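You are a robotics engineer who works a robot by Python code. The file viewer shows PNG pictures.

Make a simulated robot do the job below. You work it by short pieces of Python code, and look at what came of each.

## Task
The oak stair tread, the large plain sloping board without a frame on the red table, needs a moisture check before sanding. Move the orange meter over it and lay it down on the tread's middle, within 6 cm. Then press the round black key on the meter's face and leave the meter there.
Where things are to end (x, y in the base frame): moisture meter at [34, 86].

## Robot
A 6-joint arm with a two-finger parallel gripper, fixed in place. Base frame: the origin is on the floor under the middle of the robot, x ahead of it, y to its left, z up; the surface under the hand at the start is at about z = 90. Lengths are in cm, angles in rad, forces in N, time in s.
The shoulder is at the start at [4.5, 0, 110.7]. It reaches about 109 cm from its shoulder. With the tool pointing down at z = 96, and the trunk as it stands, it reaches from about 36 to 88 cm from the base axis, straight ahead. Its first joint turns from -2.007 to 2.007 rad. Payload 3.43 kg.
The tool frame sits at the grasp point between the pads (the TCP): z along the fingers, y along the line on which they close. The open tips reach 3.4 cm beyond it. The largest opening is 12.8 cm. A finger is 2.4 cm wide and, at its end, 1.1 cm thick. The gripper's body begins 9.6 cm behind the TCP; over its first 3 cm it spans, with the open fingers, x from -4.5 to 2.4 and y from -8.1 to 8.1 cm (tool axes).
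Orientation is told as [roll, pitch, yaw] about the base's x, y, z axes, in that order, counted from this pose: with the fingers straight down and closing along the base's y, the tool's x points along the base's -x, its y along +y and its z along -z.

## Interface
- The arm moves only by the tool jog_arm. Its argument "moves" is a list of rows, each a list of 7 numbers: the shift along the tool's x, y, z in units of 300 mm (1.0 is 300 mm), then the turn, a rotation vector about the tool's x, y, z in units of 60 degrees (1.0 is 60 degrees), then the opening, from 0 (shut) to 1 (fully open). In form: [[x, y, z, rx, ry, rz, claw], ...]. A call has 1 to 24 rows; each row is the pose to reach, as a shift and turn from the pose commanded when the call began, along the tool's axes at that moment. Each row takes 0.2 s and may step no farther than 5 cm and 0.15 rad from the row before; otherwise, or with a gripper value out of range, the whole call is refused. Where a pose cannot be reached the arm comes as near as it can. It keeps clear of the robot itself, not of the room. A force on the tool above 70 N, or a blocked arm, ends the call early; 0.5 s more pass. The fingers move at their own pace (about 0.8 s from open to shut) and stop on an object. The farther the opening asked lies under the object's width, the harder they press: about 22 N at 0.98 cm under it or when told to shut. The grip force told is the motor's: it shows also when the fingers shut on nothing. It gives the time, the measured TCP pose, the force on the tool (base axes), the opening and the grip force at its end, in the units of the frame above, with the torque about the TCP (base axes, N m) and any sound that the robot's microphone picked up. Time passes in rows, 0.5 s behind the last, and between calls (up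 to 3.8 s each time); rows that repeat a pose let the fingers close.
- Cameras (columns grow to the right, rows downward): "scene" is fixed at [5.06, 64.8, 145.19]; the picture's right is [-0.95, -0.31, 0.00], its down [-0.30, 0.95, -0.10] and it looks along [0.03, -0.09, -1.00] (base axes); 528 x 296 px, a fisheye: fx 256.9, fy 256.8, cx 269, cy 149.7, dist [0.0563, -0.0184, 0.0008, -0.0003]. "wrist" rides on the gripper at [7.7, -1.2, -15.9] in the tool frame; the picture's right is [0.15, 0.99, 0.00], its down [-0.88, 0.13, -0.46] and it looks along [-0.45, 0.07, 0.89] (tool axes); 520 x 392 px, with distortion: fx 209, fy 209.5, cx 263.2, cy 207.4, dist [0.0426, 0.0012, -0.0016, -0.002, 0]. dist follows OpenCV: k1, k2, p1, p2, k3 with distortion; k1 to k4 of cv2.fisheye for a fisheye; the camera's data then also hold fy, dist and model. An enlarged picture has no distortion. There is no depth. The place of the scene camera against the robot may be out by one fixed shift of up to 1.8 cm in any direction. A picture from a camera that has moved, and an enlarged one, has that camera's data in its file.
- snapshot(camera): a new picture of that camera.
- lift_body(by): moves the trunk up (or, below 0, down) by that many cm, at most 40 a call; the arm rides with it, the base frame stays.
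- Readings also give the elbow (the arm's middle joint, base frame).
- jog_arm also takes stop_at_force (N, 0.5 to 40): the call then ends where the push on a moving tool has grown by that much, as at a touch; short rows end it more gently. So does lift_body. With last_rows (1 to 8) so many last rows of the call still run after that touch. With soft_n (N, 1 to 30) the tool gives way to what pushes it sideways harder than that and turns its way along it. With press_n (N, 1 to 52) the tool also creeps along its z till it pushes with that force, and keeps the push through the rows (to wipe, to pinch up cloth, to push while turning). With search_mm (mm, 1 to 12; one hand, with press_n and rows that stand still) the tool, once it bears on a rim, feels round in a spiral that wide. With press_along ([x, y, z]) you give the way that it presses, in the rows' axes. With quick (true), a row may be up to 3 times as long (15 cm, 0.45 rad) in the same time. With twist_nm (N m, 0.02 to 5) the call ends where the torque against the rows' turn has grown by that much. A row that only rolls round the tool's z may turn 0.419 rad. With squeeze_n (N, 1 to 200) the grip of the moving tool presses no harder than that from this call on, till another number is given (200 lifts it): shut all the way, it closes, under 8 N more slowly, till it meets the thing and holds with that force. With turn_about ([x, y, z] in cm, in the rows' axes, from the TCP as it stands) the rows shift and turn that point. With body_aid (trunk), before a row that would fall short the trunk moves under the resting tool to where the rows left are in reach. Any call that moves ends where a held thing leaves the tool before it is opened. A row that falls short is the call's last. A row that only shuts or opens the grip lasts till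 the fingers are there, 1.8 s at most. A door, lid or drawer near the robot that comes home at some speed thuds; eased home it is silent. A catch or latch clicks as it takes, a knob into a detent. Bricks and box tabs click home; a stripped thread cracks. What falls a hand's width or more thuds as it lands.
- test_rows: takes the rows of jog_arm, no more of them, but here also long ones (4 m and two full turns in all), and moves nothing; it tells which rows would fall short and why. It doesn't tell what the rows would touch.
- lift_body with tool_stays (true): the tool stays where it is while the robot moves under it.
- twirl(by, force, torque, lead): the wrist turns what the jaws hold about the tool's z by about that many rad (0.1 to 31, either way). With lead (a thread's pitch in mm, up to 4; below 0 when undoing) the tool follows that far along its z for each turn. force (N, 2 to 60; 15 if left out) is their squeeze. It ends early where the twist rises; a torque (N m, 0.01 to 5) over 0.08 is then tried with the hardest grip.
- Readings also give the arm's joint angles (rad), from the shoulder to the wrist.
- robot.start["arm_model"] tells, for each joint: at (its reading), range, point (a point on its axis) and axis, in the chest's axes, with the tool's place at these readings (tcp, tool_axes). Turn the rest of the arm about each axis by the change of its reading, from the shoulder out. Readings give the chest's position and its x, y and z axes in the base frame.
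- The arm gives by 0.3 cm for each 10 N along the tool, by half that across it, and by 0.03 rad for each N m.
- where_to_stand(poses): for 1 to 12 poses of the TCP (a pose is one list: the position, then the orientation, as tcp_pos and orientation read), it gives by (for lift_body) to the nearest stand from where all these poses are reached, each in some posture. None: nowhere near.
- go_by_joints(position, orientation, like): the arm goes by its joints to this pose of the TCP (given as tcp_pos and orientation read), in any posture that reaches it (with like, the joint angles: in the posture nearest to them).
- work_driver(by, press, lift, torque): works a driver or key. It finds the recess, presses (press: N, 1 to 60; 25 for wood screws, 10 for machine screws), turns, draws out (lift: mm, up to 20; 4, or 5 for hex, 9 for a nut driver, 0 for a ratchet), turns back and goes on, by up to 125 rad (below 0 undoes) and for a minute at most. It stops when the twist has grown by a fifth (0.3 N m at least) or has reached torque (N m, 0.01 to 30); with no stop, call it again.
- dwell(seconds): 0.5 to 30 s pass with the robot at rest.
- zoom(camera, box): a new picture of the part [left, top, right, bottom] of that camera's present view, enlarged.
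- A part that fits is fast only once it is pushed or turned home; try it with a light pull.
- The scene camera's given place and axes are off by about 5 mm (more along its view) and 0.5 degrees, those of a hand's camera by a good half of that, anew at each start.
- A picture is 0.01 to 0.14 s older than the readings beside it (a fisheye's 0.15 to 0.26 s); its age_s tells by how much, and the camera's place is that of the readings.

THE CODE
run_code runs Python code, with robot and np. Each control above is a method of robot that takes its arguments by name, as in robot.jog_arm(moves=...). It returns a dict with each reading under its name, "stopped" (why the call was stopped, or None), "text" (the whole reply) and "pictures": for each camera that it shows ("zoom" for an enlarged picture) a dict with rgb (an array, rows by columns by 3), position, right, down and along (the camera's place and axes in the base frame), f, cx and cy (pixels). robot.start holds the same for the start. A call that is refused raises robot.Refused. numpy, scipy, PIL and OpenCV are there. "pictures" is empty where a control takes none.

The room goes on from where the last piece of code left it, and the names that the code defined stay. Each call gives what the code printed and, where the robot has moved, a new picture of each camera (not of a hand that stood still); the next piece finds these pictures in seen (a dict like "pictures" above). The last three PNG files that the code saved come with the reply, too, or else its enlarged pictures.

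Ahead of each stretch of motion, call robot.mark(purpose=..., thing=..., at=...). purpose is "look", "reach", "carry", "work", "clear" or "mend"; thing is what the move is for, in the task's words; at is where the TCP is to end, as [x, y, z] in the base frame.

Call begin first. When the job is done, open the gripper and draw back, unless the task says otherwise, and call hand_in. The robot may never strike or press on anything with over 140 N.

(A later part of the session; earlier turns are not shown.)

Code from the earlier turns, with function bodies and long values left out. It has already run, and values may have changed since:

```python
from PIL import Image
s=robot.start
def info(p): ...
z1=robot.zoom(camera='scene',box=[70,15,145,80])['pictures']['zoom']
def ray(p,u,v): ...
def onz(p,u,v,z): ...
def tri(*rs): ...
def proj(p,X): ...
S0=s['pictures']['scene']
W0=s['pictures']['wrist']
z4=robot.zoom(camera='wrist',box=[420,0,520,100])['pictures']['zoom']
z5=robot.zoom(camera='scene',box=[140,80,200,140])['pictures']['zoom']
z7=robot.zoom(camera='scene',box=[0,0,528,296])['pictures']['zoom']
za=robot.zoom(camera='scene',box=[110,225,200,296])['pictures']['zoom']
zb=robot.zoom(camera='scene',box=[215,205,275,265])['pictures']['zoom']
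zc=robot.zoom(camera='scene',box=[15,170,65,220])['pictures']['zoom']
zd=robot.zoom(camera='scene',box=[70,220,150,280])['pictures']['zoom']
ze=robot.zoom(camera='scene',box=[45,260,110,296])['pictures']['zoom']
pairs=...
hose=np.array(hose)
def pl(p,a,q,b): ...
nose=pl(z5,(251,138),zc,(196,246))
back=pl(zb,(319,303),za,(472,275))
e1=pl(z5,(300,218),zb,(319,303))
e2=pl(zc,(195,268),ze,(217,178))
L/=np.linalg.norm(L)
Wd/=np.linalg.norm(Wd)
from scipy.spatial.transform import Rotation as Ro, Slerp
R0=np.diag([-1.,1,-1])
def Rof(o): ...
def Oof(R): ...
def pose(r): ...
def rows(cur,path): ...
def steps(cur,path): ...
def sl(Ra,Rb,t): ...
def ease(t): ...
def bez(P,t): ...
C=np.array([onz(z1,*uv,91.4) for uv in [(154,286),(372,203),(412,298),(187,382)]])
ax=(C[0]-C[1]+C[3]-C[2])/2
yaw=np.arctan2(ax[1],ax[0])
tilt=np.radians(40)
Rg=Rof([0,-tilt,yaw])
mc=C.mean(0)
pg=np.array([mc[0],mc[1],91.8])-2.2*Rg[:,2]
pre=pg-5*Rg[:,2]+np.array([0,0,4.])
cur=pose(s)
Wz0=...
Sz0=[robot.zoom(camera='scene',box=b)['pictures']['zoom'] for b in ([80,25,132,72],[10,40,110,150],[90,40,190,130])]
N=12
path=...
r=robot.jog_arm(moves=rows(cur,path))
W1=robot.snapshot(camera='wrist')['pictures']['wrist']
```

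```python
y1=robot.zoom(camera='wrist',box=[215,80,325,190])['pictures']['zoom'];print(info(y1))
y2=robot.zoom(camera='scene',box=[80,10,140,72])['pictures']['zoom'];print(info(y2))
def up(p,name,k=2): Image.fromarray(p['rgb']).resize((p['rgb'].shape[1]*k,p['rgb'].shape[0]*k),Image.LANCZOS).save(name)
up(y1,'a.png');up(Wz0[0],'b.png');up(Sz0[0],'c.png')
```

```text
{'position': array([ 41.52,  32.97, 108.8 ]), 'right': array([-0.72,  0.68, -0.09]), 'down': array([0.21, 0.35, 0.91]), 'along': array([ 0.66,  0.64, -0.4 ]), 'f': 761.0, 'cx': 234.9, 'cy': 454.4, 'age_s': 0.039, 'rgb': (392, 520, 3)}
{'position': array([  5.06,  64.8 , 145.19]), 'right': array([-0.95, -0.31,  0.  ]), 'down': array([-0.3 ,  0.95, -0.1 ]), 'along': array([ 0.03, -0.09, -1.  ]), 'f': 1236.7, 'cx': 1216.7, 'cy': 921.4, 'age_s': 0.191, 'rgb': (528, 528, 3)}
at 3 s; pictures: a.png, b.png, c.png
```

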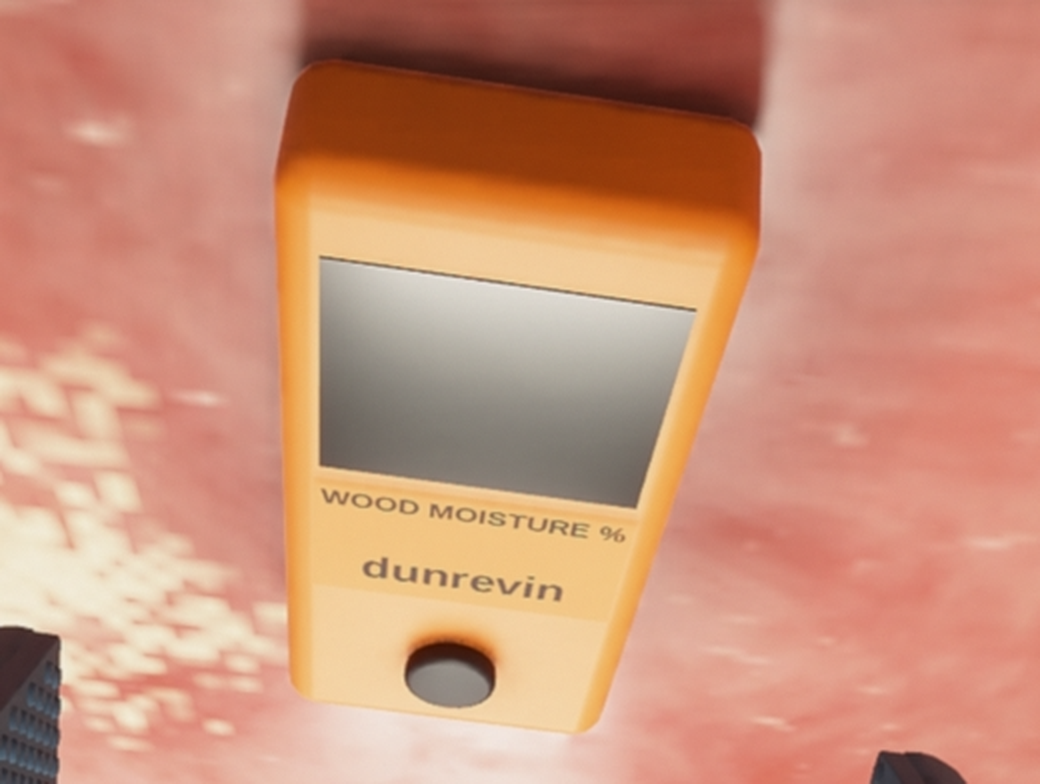

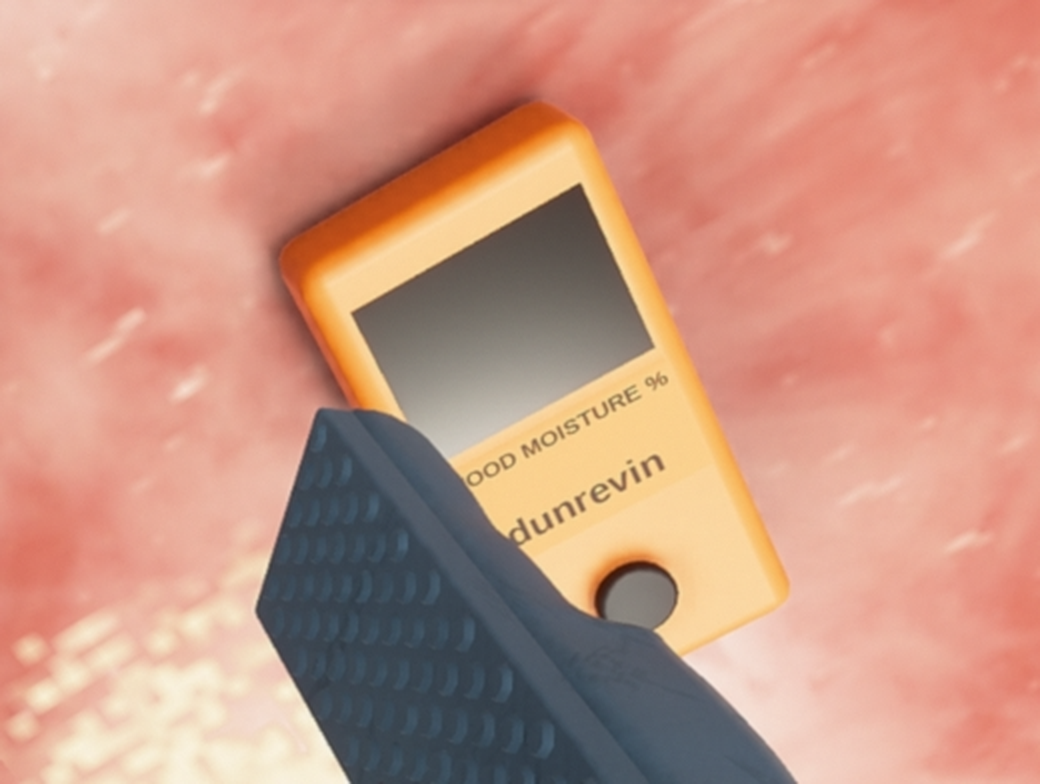

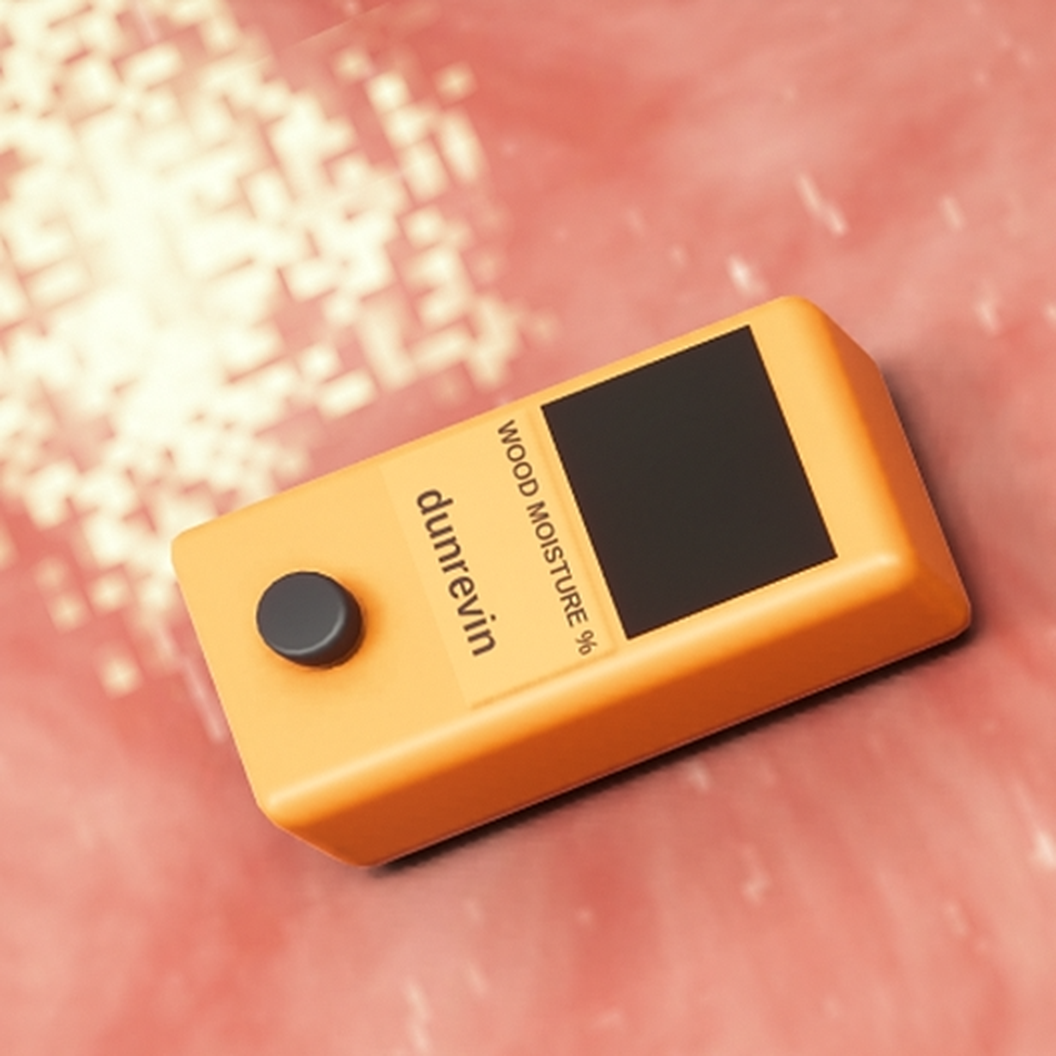

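```python
def r2(p,uv,k=2): return ray(p,(uv[0]+.5)/k-.5,(uv[1]+.5)/k-.5)
F={'d1':((319,258),(352,313),(750,325)),'d2':((696,311),(582,184),(837,557)),'d3':((636,508),(655,347),(628,639)),
'key':((450,680),(638,601),(302,612)),'sp1':((98,131),(187,386),(740,272)),'sp2':((848,434),(772,243),(697,773)),'pct':((612,534),(656,381),(586,643))}
T={}
for n,(a,b,c) in F.items():
    X,e=tri(r2(y1,a),r2(Wz0[0],b));X3,e3=tri(r2(y1,a),r2(Wz0[0],b),r2(Sz0[0],c));T[n]=X
    o,d=r2(Sz0[0],c);res=(X-o)-d*((X-o)@d)
    print(n,X,e,X3,e3,'scene shift',res)
am=s['arm_model']
def fk(q,chest=np.array([4.6,0,110.77])):
    M=np.eye(4);pts=[]
    for i in range(7):
        a=np.array(am['axis'][i]);p=np.array(am['point'][i]);pts.append(M[:3,:3]@p+M[:3,3]+chest)
        if np.linalg.norm(a)<.5: continue
        Rr=Ro.from_rotvec(a/np.linalg.norm(a)*(q[i]-am['at'][i])).as_matrix();A=np.eye(4);A[:3,:3]=Rr;A[:3,3]=p-Rr@p;M=M@A
    return M[:3,:3]@np.array(am['tcp'])+M[:3,3]+chest,M[:3,:3]@np.array(am['tool_axes']).T,np.array(pts)
from scipy.optimize import least_squares
def ik(p,R,q0):
    def f(q):
        a,b,_=fk(q);return np.r_[a-p,30*Ro.from_matrix(b.T@R).as_rotvec(),1e-3*(q-q0)]
    o=least_squares(f,np.array(q0,float));return o.x,np.linalg.norm(o.fun[:6])
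q=np.array(r['joint angles']);print(fk(q)[0],Oof(fk(q)[1]))
for t in np.linspace(0,1,6):
    q,e=ik(pre+(pg-pre)*t,Rg,q);print(q,round(e,2))
up(y2,'a.png')
```

```text
d1 [54.59 41.54 92.86] [0.1, 0.1] [54.8  41.86 91.93] [0.44, 0.09, 0.48] scene shift [ 0.59 -0.46  0.75]
d2 [51.14 45.33 92.97] [0.09, 0.09] [51.31 45.82 91.97] [0.39, 0.12, 0.41] scene shift [ 0.59 -0.6   0.72]
d3 [54.3  48.1  92.98] [0.1, 0.1] [54.48 48.59 92.1 ] [0.41, 0.15, 0.46] scene shift [ 0.58 -0.59  0.71]
key [60.08 49.8  93.2 ] [0.1, 0.1] [60.19 50.11 92.61] [0.39, 0.19, 0.51] scene shift [ 0.54 -0.35  0.66]
sp1 [57.7  39.44 90.02] [0.13, 0.13] [57.94 39.65 89.15] [0.42, 0.08, 0.44] scene shift [ 0.54 -0.38  0.67]
sp2 [52.31 51.2  90.37] [0.1, 0.1] [52.05 50.54 91.3 ] [0.3, 0.11, 0.2] scene shift [-0.36  0.8  -0.53]
pct [55.04 48.42 92.95] [0.1, 0.1] [55.23 48.9  92.09] [0.41, 0.15, 0.46] scene shift [ 0.57 -0.58  0.71]
[ 53.39  44.31 101.53] [-0.   -0.69  0.7 ]
[-0.75  0.35 -0.    2.05 -0.68  0.05  0.72] 0.0
[-0.75  0.39 -0.    2.04 -1.15  0.04  1.19] 0.0
[-0.75  0.43 -0.    2.03 -1.89  0.04  1.93] 0.0
[-0.75  0.47 -0.    2.01 -2.4   0.05  2.44] 0.0
[-0.75  0.5  -0.    2.   -2.64  0.07  2.68] 0.0
[-0.75  0.54 -0.    1.98 -2.76  0.09  2.8 ] 0.0
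at 3 s; pictures: a.png
```

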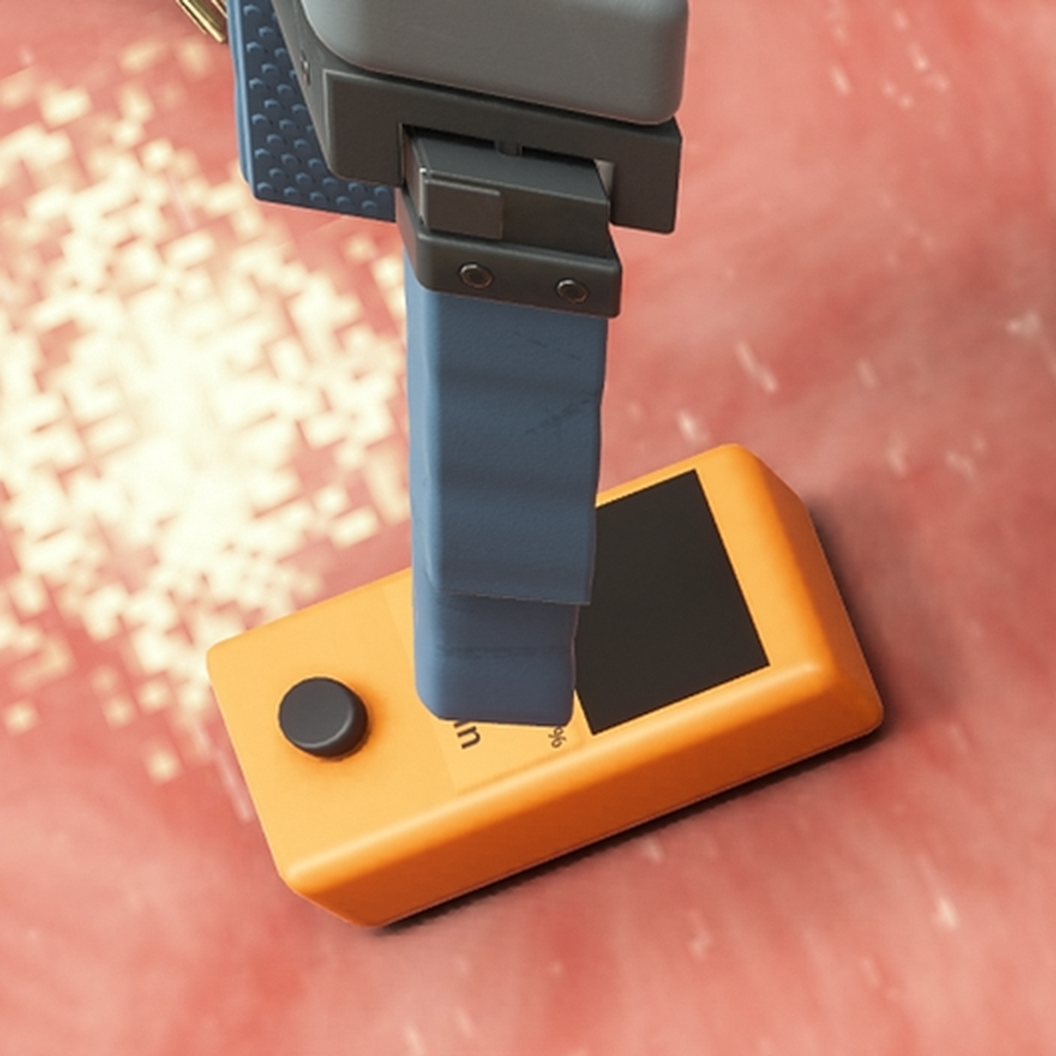

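```python
cur=pose(r)
def intool(p,uv,xval,cur):
    o,d=ray(p,*uv);o=cur[1].T@(o-cur[0]);d=cur[1].T@d;return o+d*(xval-o[0])/d[0]
for uv in [(145,850),(1405,975),(290,732),(1275,842),(170,875),(1395,995),(0,990)]: print(intool(W1,(uv[0]/3,uv[1]/3),2.4,cur))
for uv,x in [((618,508),1.2),((960,560),1.2),((618,575),-1.2),((943,615),-1.2)]: print('tip',intool(W1,(uv[0]/3,uv[1]/3),x,cur))
yaw=np.radians(41.5);u=np.array([np.cos(yaw),np.sin(yaw),0]);v=np.array([-u[1],u[0],0])
for uv,z in [((450,719),92.8),((530,87),90.15),((277,190),92.6),((759,240),92.6),((290,680),92.6),((600,720),92.6)]:
    X=onz(y1,uv[0]/2,uv[1]/2,z)-T['key'];print(uv,round(X@u,2),round(X@v,2))
nT=np.array([-0.0841,0.0743,0.9937]);nT/=np.linalg.norm(nT)
def Rplace(yawd,tiltd):
    a=np.array([np.cos(np.radians(yawd)),np.sin(np.radians(yawd)),0]);a[2]=-(a@nT)/nT[2];a/=np.linalg.norm(a)
    M=np.stack([a,np.cross(nT,a),nT],1);return M@Rof([0,-np.radians(tiltd),0]),M
def dense(H,n=6): return np.concatenate([np.linspace(a,b,n) for a,b in zip(H,H[1:])])
cam=S0['position']+np.array([.57,-.55,.7])
def clear(p,R,H,rad,w=8.5):
    X=(H-p)@R;best=1e9
    for lo,hi in [([-1.4,-w/2-1.7,-9.6],[1.4,w/2+1.7,3.4]),([-4.5,-6.5,-20],[2.6,6.5,-9.6]),([-5,-6,-30],[5,6,-18]),([2,-4,-19],[10,2,-14])]:
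        best=min(best,np.linalg.norm(np.maximum(np.maximum(np.array(lo)-X,X-np.array(hi)),0),axis=1).min())
    return best-rad
for td in (28,32,34):
    Rg=Rof([0,-np.radians(td),yaw]);pg=np.array([56.76,46.88,91.9])-2.3*Rg[:,2]
    print(td,pg,ik(pg,Rg,np.array([-.75,.5,0,1.9,0,.1,0]))[0])
    for yd in (80,95,110,125):
        R,M=Rplace(yd,td);p=np.array([34,86,94.])+1.9*nT-2.3*R[:,2]
        q,e=ik(p,R,np.array([-1.2,1,0,.8,0,.7,0]))
        print('   ',yd,q,round(e,2),[round(clear(p,R,dense(cam+hose*D),D/2),1) for D in (3.2,3,2.6,2.2,1.8)])
```

```text
[  2.4   -6.4  -11.67]
[  2.4    6.36 -11.67]
[ 2.4  -6.37 -9.88]
[ 2.4   6.28 -9.86]
[  2.4   -6.   -11.91]
[  2.4    6.02 -11.92]
[  2.4   -6.25 -12.95]
tip [ 1.2  -5.69  3.58]
tip [1.2  5.6  3.25]
tip [-1.2  -5.67  3.7 ]
tip [-1.2   5.83  4.02]
(450, 719) 2.21 0.24
(530, 87) -10.4 0.09
(277, 190) -10.3 -3.04
(759, 240) -10.61 3.27
(290, 680) 1.82 -3.09
(600, 720) 1.82 3.29
28 [55.95 46.16 93.93] [-0.73  0.56 -0.    1.84 -0.02  0.26  0.03]
    80 [-1.25  1.02  0.    0.85 -0.03  0.83 -0.16] 0.0 [np.float64(-1.6), np.float64(-1.5), np.float64(-0.5), np.float64(1.7), np.float64(4.1)]
    95 [-1.21  1.06 -0.    0.77  0.14  0.92 -0.53] 0.0 [np.float64(-1.6), np.float64(-1.4), np.float64(1.5), np.float64(4.6), np.float64(7.6)]
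    110 [-1.18  1.16  0.    0.57  0.25  1.1  -0.84] 0.0 [np.float64(-1.6), np.float64(-0.1), np.float64(3.3), np.float64(7.1), np.float64(10.5)]
    125 [-1.15  1.35 -0.    0.19  0.32  1.37 -1.06] 0.83 [np.float64(-0.2), np.float64(1.4), np.float64(5.1), np.float64(9.1), np.float64(13.2)]
32 [55.85 46.07 93.85] [-0.73  0.55 -0.    1.89 -0.04  0.14  0.04]
    80 [-1.25  0.97  0.    0.97 -0.01  0.7  -0.17] 0.0 [np.float64(-1.6), np.float64(-1.5), np.float64(-0.6), np.float64(1.7), np.float64(4.1)]
    95 [-1.2   1.01 -0.    0.89  0.2   0.79 -0.59] 0.0 [np.float64(-1.6), np.float64(-1.2), np.float64(1.6), np.float64(4.8), np.float64(7.6)]
    110 [-1.16  1.09 -0.    0.72  0.33  0.98 -0.91] 0.0 [np.float64(-1.0), np.float64(0.4), np.float64(3.8), np.float64(7.5), np.float64(11.0)]
    125 [-1.13  1.36  0.    0.19  0.38  1.35 -1.1 ] 0.1 [np.float64(0.7), np.float64(1.9), np.float64(5.6), np.float64(9.7), np.float64(13.9)]
34 [55.8  46.03 93.81] [-0.73  0.54  0.    1.92 -0.06  0.09  0.07]
    80 [-1.24  0.95 -0.    1.02 -0.    0.63 -0.18] 0.0 [np.float64(-1.6), np.float64(-1.5), np.float64(-0.7), np.float64(1.8), np.float64(4.1)]
    95 [-1.19  0.99  0.    0.94  0.24  0.74 -0.63] 0.0 [np.float64(-1.6), np.float64(-1.1), np.float64(1.7), np.float64(4.9), np.float64(7.7)]
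    110 [-1.15  1.07 -0.    0.77  0.38  0.93 -0.96] 0.0 [np.float64(-0.7), np.float64(0.8), np.float64(4.1), np.float64(7.7), np.float64(11.4)]
    125 [-1.12  1.27  0.    0.37  0.43  1.25 -1.15] 0.0 [np.float64(1.1), np.float64(2.2), np.float64(5.9), np.float64(10.1), np.float64(14.3)]
at 3 s; pictures: none, as the robot has not moved
```

```python
TD=32
mc=np.array([56.9,47.05,90.0])
Rg=Rof([0,-np.radians(TD),yaw]);pg=mc-1.38*u+np.array([0,0,4.0])
cur=(pre.copy(),Rof([0,-np.radians(40),np.arctan2(ax[1],ax[0])]))
m=pose(r);cur=((cur[0]+m[0])/2,sl(cur[1],m[1],.5))
robot.mark(purpose='reach',thing='moisture meter',at=[float(x) for x in pg])
N=6
path=[(bez([cur[0],pg+np.array([0,0,3])-0.8*u,pg],ease(i/N)),sl(cur[1],Rg,min(1,ease(i/N)*1.15)),0.85-0.17*i/N) for i in range(1,N+1)]
r=robot.jog_arm(moves=rows(cur,path));print(r['text'],pg,Oof(Rg)*100)
y3=robot.zoom(camera='wrist',box=[180,110,340,250])['pictures']['zoom']
y4=robot.zoom(camera='scene',box=[75,20,140,80])['pictures']['zoom']
```

```text
time: 4.6
tcp_pos: [55.76, 46.04, 94.01]
orientation: [0.002, -0.561, 0.722]
force: [-0.5, -0.6, 0.0]
torque: [-0.02, 0.01, 0.01]
grip_width: 8.72
gripper_force: 0.0
joint angles: [-0.735, 0.541, 0.0, 1.895, -0.04, 0.141, 0.051]
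elbow: [23.11, 16.95, 144.43]
joints allow a turn about the tool's z of: [2.967, -3.142]
trunk travel left (down, up): [-62.2, 16.8]
chest position: [4.59, -0.0, 110.77]
chest axes: [[1.0, 0.0, 0.0], [0.0, 1.0, -0.0002], [0.0, 0.0002, 1.0]] [55.87 46.14 94.  ] [  0.   -55.85  72.43]
at 5 s; pictures: scene, wrist, 038_zoom.png, 039_zoom.png
```

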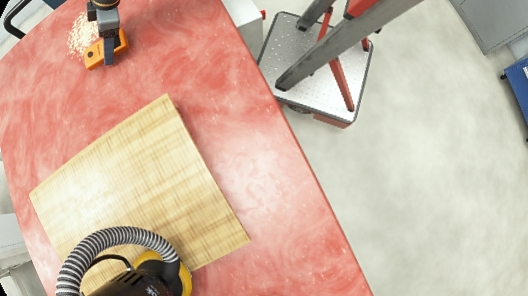

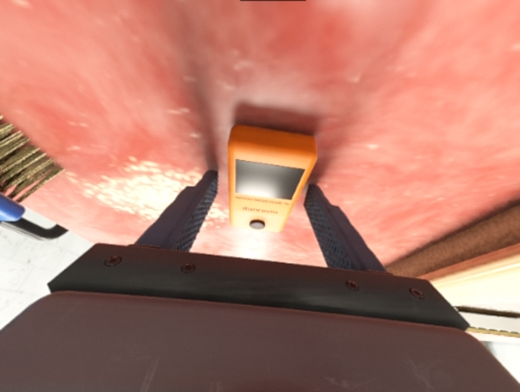

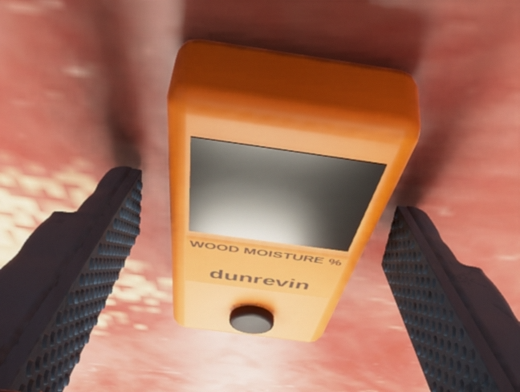

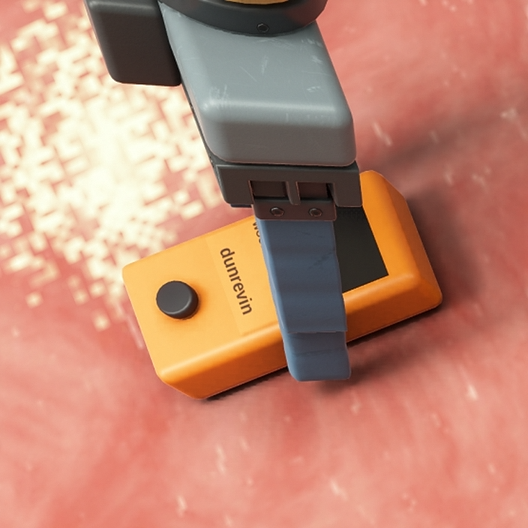

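```python
r=robot.jog_arm(moves=[[0,0,0,0,0,0,0.0]]);print(r['text'])
rg=r
y5=robot.zoom(camera='wrist',box=[210,115,330,240])['pictures']['zoom'];up(y5,'a.png')
```

```text
time: 5.8
tcp_pos: [55.81, 46.05, 94.0]
orientation: [0.002, -0.561, 0.722]
force: [-1.7, 0.1, -0.6]
mean force: [0.03, 0.14, 0.2]
torque: [-0.01, -0.01, 0.07]
grip_width: 6.56
gripper_force: 21.7
joint angles: [-0.733, 0.543, 0.0, 1.894, -0.037, 0.143, 0.047]
elbow: [23.11, 16.95, 144.43]
joints allow a turn about the tool's z of: [2.967, -3.142]
trunk travel left (down, up): [-62.2, 16.8]
chest position: [4.6, -0.01, 110.77]
chest axes: [[1.0, 0.0, 0.0], [0.0, 1.0, -0.0001], [0.0, 0.0001, 1.0]]
at 6 s; pictures: scene, wrist, a.png
```

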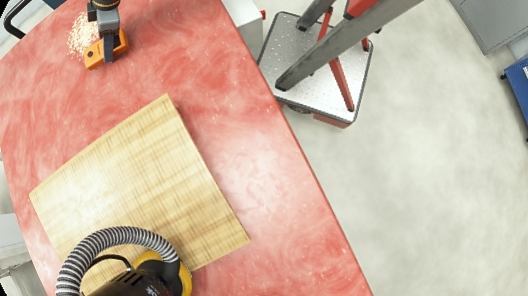

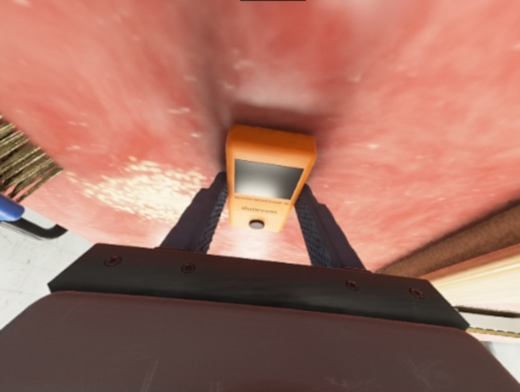

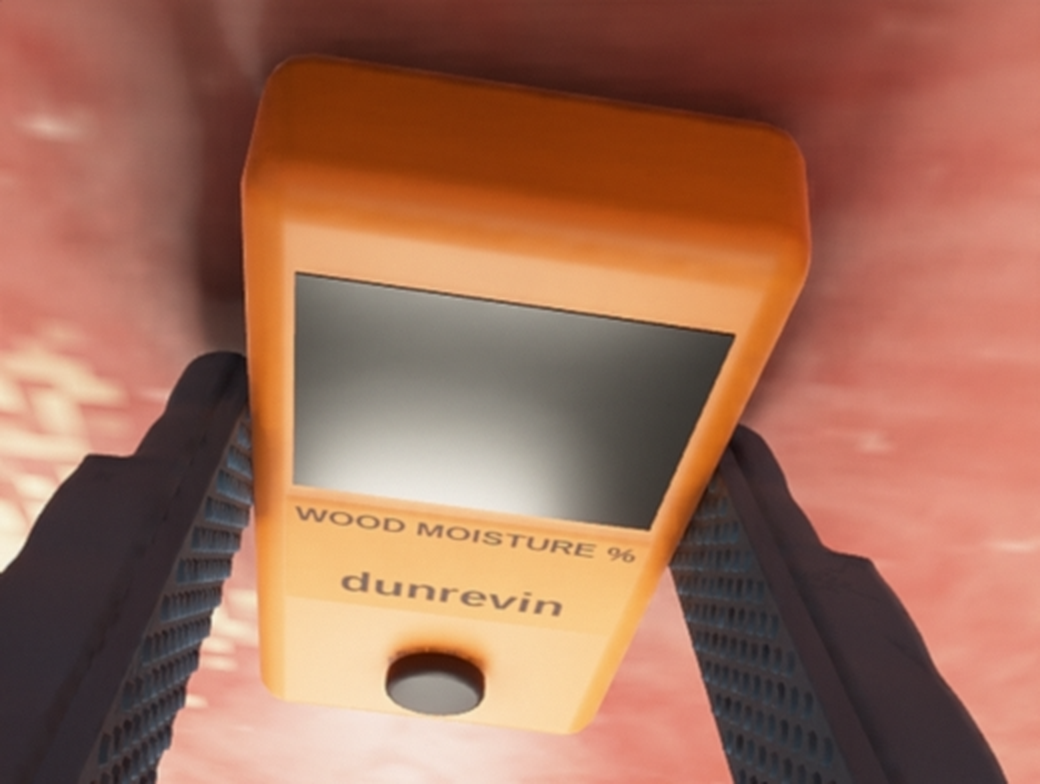

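```python
cur=(pg.copy(),Rg.copy())
Rm,M=Rplace(102,TD);pm=np.array([41.5,75.5,105.5])
N=16
path=[]
for i in range(1,N+1):
    t=ease(i/N);tt=np.clip((t-0.1)/0.9,0,1)
    path.append((bez([cur[0],cur[0]+[0,0,14],[50,60,108],pm],t),sl(cur[1],Rm,tt**1.3),0))
print(steps(cur,path));q=np.array(r['joint angles'])
for p,R,g in path:
    q,e=ik(p,R,q);print(p,q,round(e,2),[float(round(clear(p,R,dense(cam+hose*D),D/2),1)) for D in (3.3,2.6,1.8)])
print(robot.test_rows(moves=rows(cur,path))['text'])
```

```text
(np.float64(3.2730507553796615), 0.09957302324529835)
[55.84 46.19 95.49] [-0.74  0.52 -0.    1.88 -0.03  0.18  0.04] 0.0 [38.3, 38.7, 39.6]
[55.74 46.42 97.24] [-0.74  0.5  -0.    1.88 -0.04  0.21  0.05] 0.0 [38.0, 38.4, 39.3]
[55.53 46.92 99.09] [-0.75  0.47 -0.    1.86 -0.01  0.25  0.01] 0.0 [37.5, 37.8, 38.9]
[ 55.17  47.75 100.89] [-0.75  0.45 -0.    1.84  0.05  0.3  -0.08] 0.0 [36.8, 37.0, 38.2]
[ 54.63  48.97 102.55] [-0.76  0.44 -0.    1.81  0.1   0.34 -0.17] 0.0 [35.7, 35.8, 37.0]
[ 53.9   50.6  103.98] [-0.78  0.44 -0.    1.77  0.15  0.39 -0.27] 0.0 [34.0, 34.1, 35.7]
[ 52.97  52.63 105.11] [-0.8   0.44 -0.    1.73  0.2   0.44 -0.37] 0.0 [31.7, 32.1, 34.0]
[ 51.87  55.01 105.94] [-0.82  0.46 -0.    1.68  0.23  0.49 -0.46] 0.0 [29.1, 29.7, 32.0]
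[ 50.61  57.67 106.46] [-0.85  0.49 -0.    1.62  0.26  0.54 -0.54] 0.0 [26.2, 27.2, 29.7]
[ 49.24  60.52 106.72] [-0.88  0.52 -0.    1.55  0.29  0.59 -0.62] 0.0 [23.2, 24.5, 27.4]
[ 47.79  63.45 106.75] [-0.91  0.56 -0.    1.48  0.31  0.64 -0.69] 0.0 [20.2, 21.8, 25.0]
[ 46.33  66.36 106.62] [-0.94  0.61 -0.    1.4   0.32  0.69 -0.76] 0.0 [17.4, 19.1, 22.8]
[ 44.9   69.12 106.37] [-0.97  0.66 -0.    1.31  0.33  0.75 -0.82] 0.0 [14.7, 16.6, 20.8]
[ 43.58  71.64 106.07] [-1.    0.72 -0.    1.23  0.34  0.8  -0.86] 0.0 [12.2, 14.4, 19.1]
[ 42.43  73.79 105.77] [-1.02  0.77 -0.    1.14  0.34  0.85 -0.9 ] 0.0 [10.2, 12.5, 17.8]
[ 41.5  75.5 105.5] [-1.04  0.81 -0.    1.07  0.34  0.9  -0.93] 0.0 [8.6, 11.1, 16.8]
every row is in reach
at 6 s; pictures: scene, wrist
```

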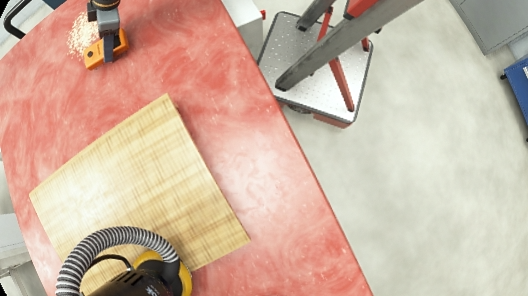

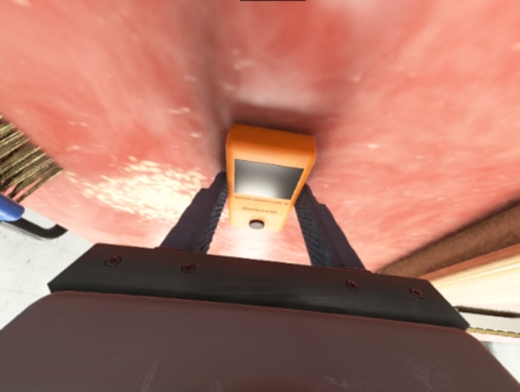

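```python
robot.mark(purpose='carry',thing='moisture meter',at=[35.0,84.5,98.0])
r=robot.jog_arm(moves=rows(cur,path));print(r['text'])
cur=path[-1][:2]
W2=robot.snapshot(camera='wrist')['pictures']['wrist'];up(W2,'b.png',3)
y6=robot.zoom(camera='wrist',box=[210,115,330,240])['pictures']['zoom'];up(y6,'a.png')
```

```text
time: 9.7
tcp_pos: [41.28, 75.39, 105.57]
orientation: [-0.076, -0.468, 1.821]
force: [-0.3, -0.6, -1.7]
torque: [-0.04, 0.0, 0.01]
grip_width: 6.56
gripper_force: 22.0
joint angles: [-1.037, 0.803, 0.0, 1.08, 0.347, 0.894, -0.937]
elbow: [21.32, 28.43, 136.66]
joints allow a turn about the tool's z of: [3.84, -2.094]
trunk travel left (down, up): [-62.2, 16.8]
chest position: [4.6, 0.01, 110.77]
chest axes: [[1.0, 0.0, -0.0001], [0.0, 1.0, -0.0002], [0.0001, 0.0002, 1.0]]
at 10 s; pictures: scene, wrist, b.png, a.png
```

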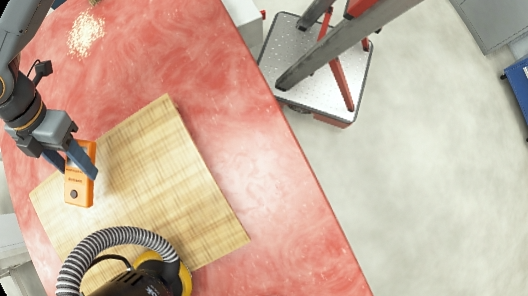

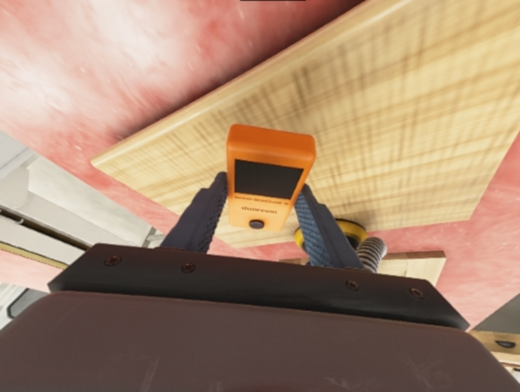

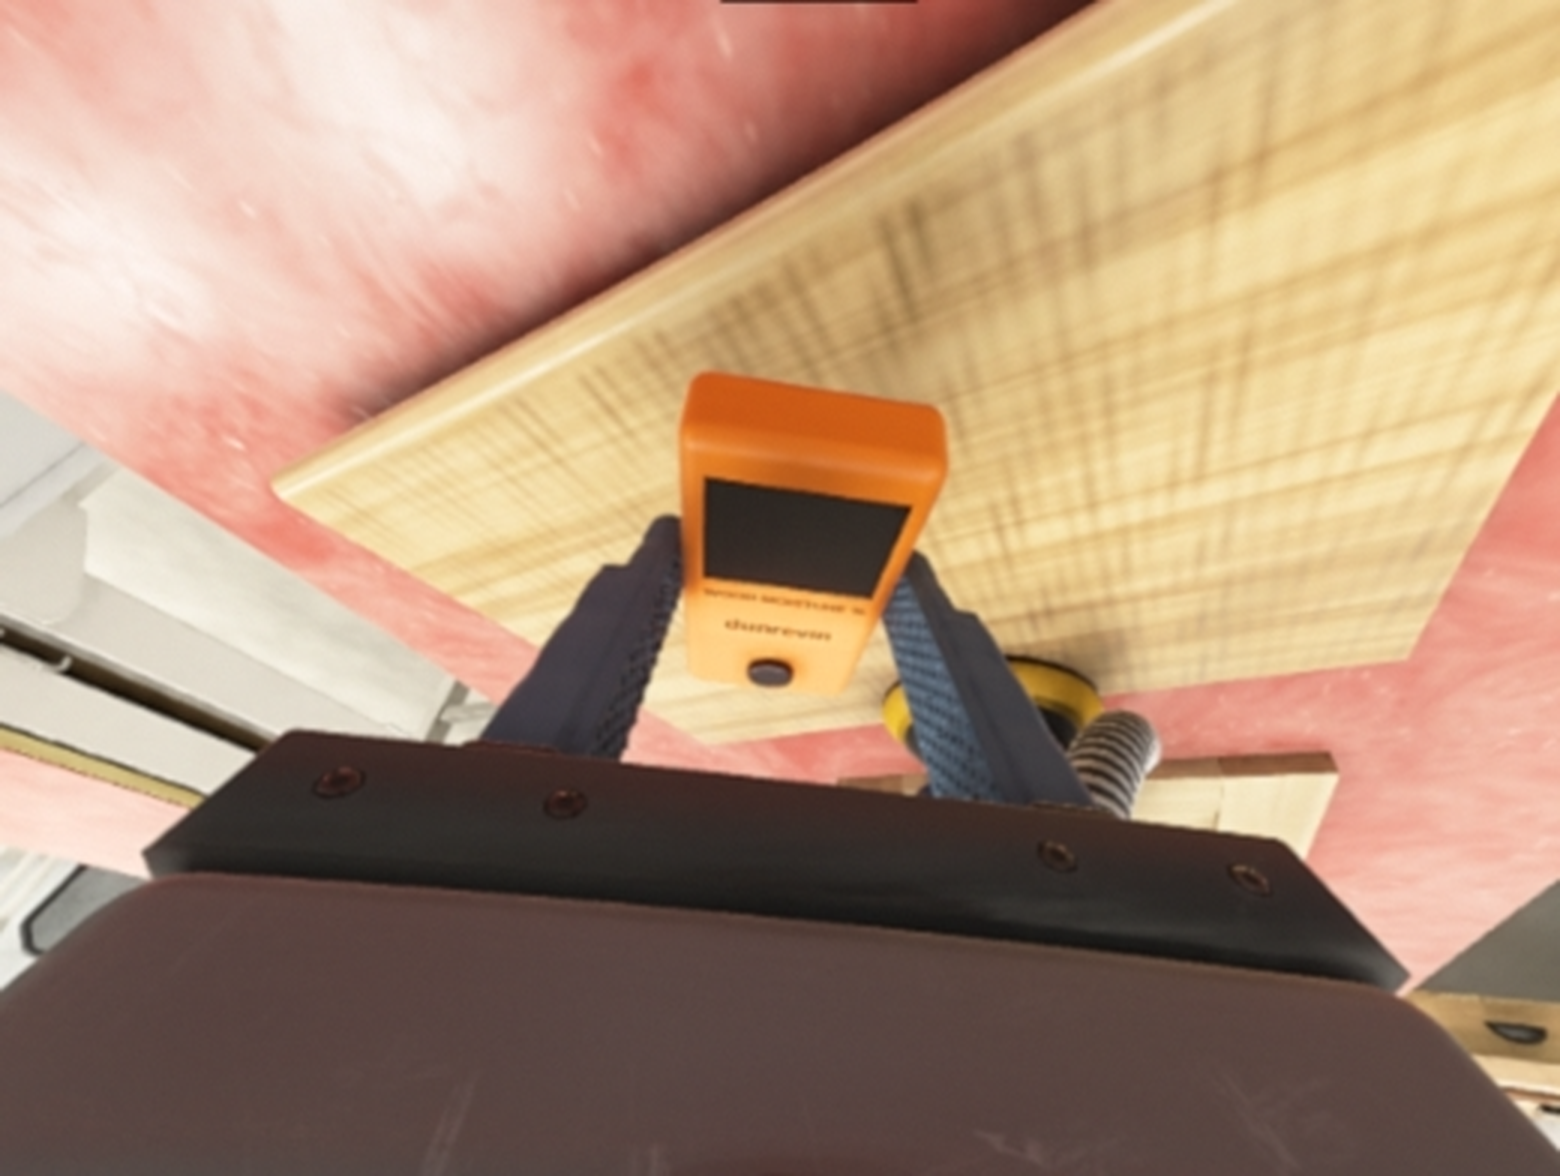

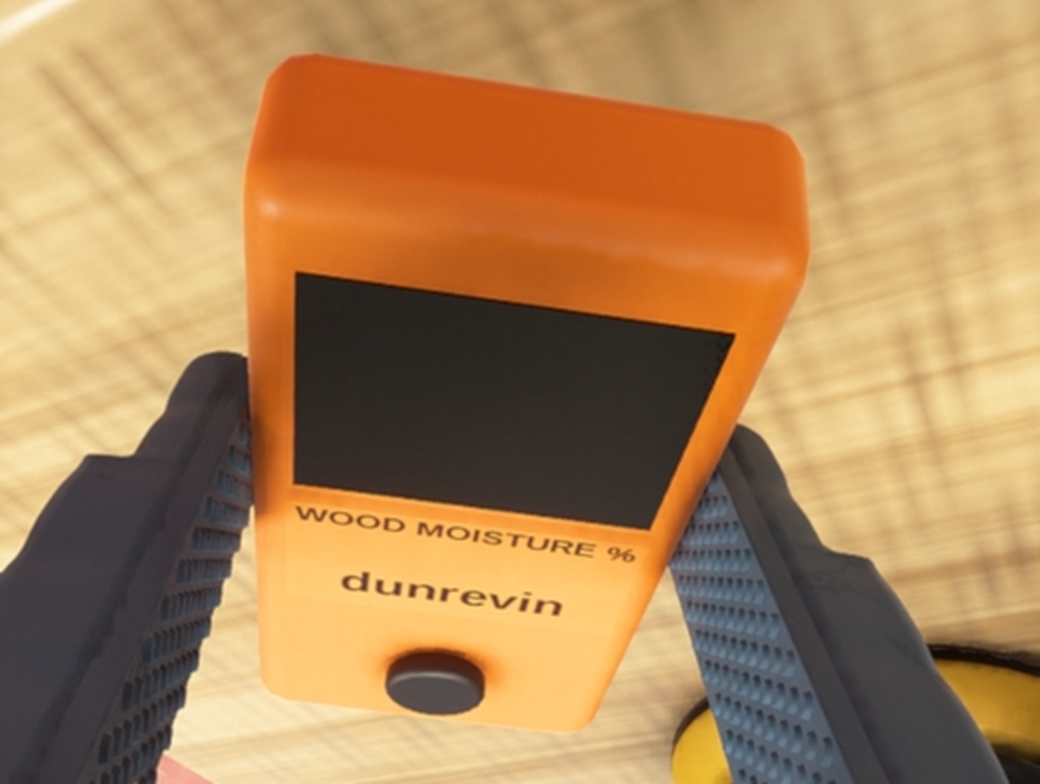

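```python
r2m=r
x1=robot.zoom(camera='wrist',box=[285,200,400,285])['pictures']['zoom'];up(x1,'a.png')
x2=robot.zoom(camera='wrist',box=[420,170,510,265])['pictures']['zoom'];up(x2,'b.png')
x3=robot.zoom(camera='scene',box=[45,135,115,212])['pictures']['zoom'];up(x3,'c.png')
```

```text
at 10 s; pictures: a.png, b.png, c.png
```

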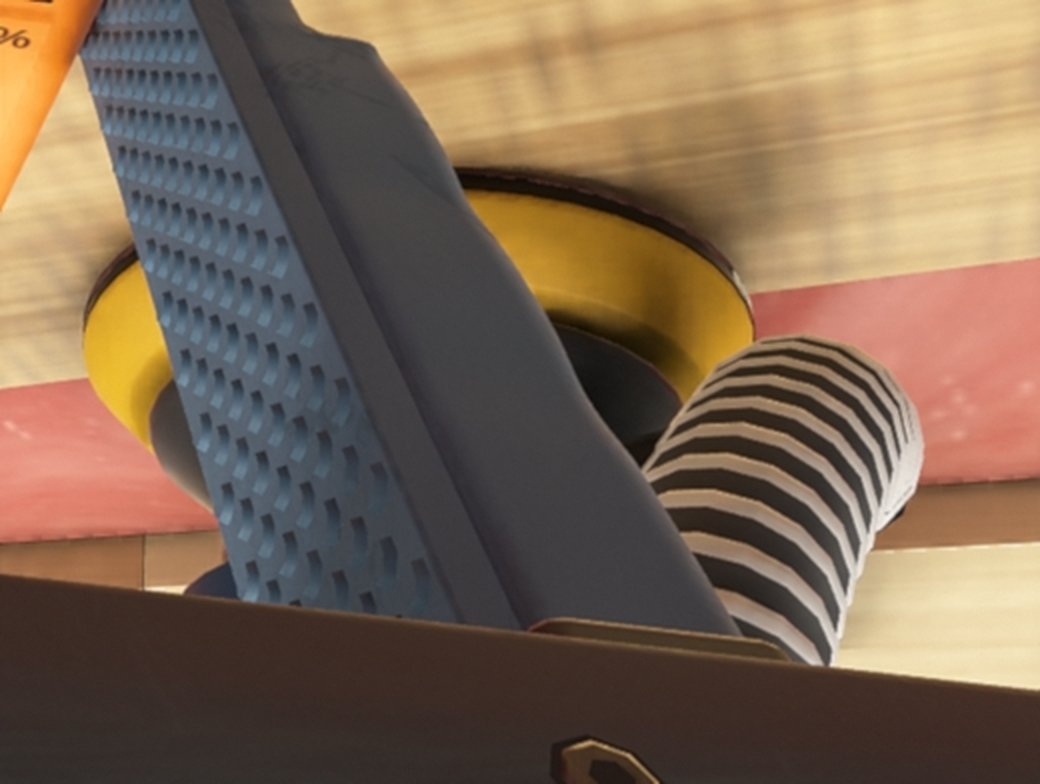

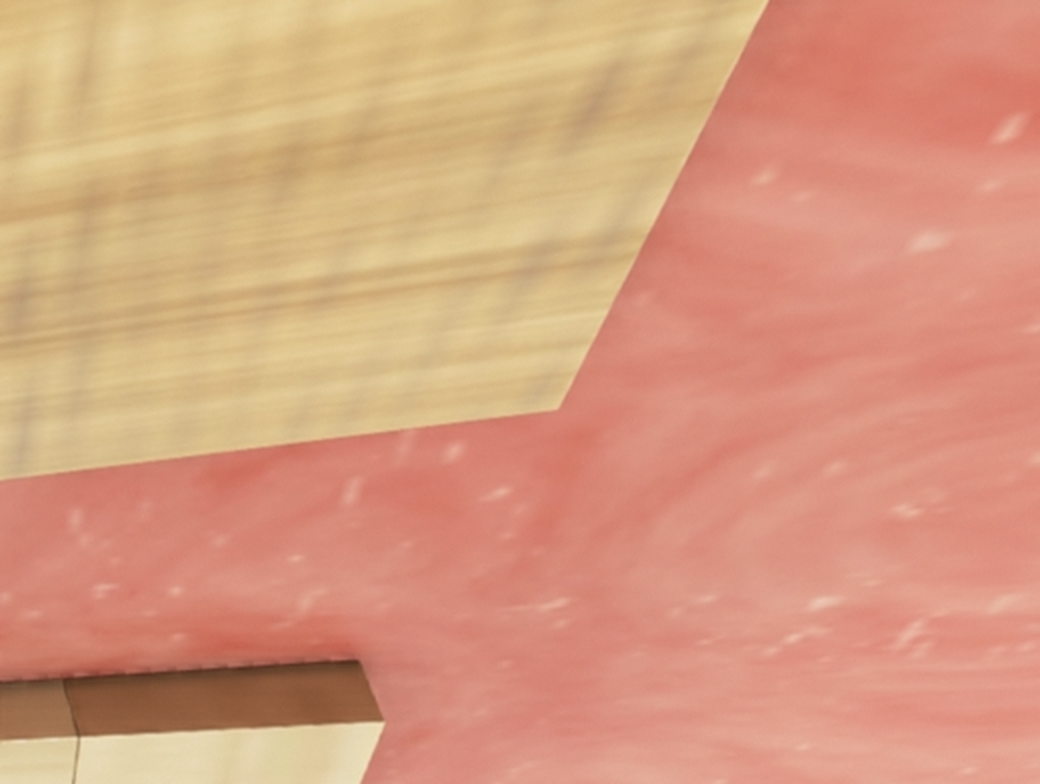

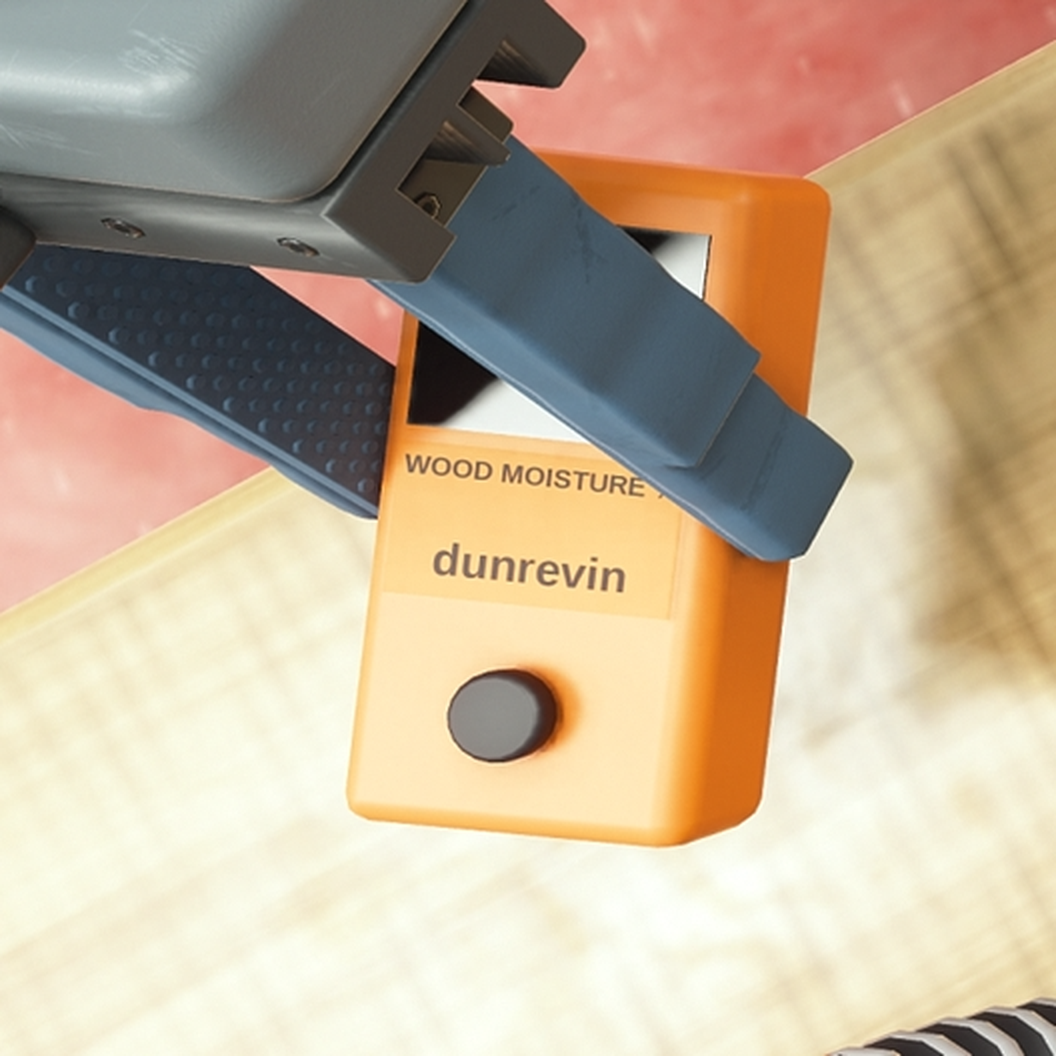

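```python
x4=robot.zoom(camera='wrist',box=[70,120,180,225])['pictures']['zoom'];up(x4,'a.png')
x5=robot.zoom(camera='wrist',box=[200,210,300,270])['pictures']['zoom'];up(x5,'b.png')
x6=robot.zoom(camera='scene',box=[0,60,110,200])['pictures']['zoom'];up(x6,'c.png')
```

```text
at 10 s; pictures: a.png, b.png, c.png
```

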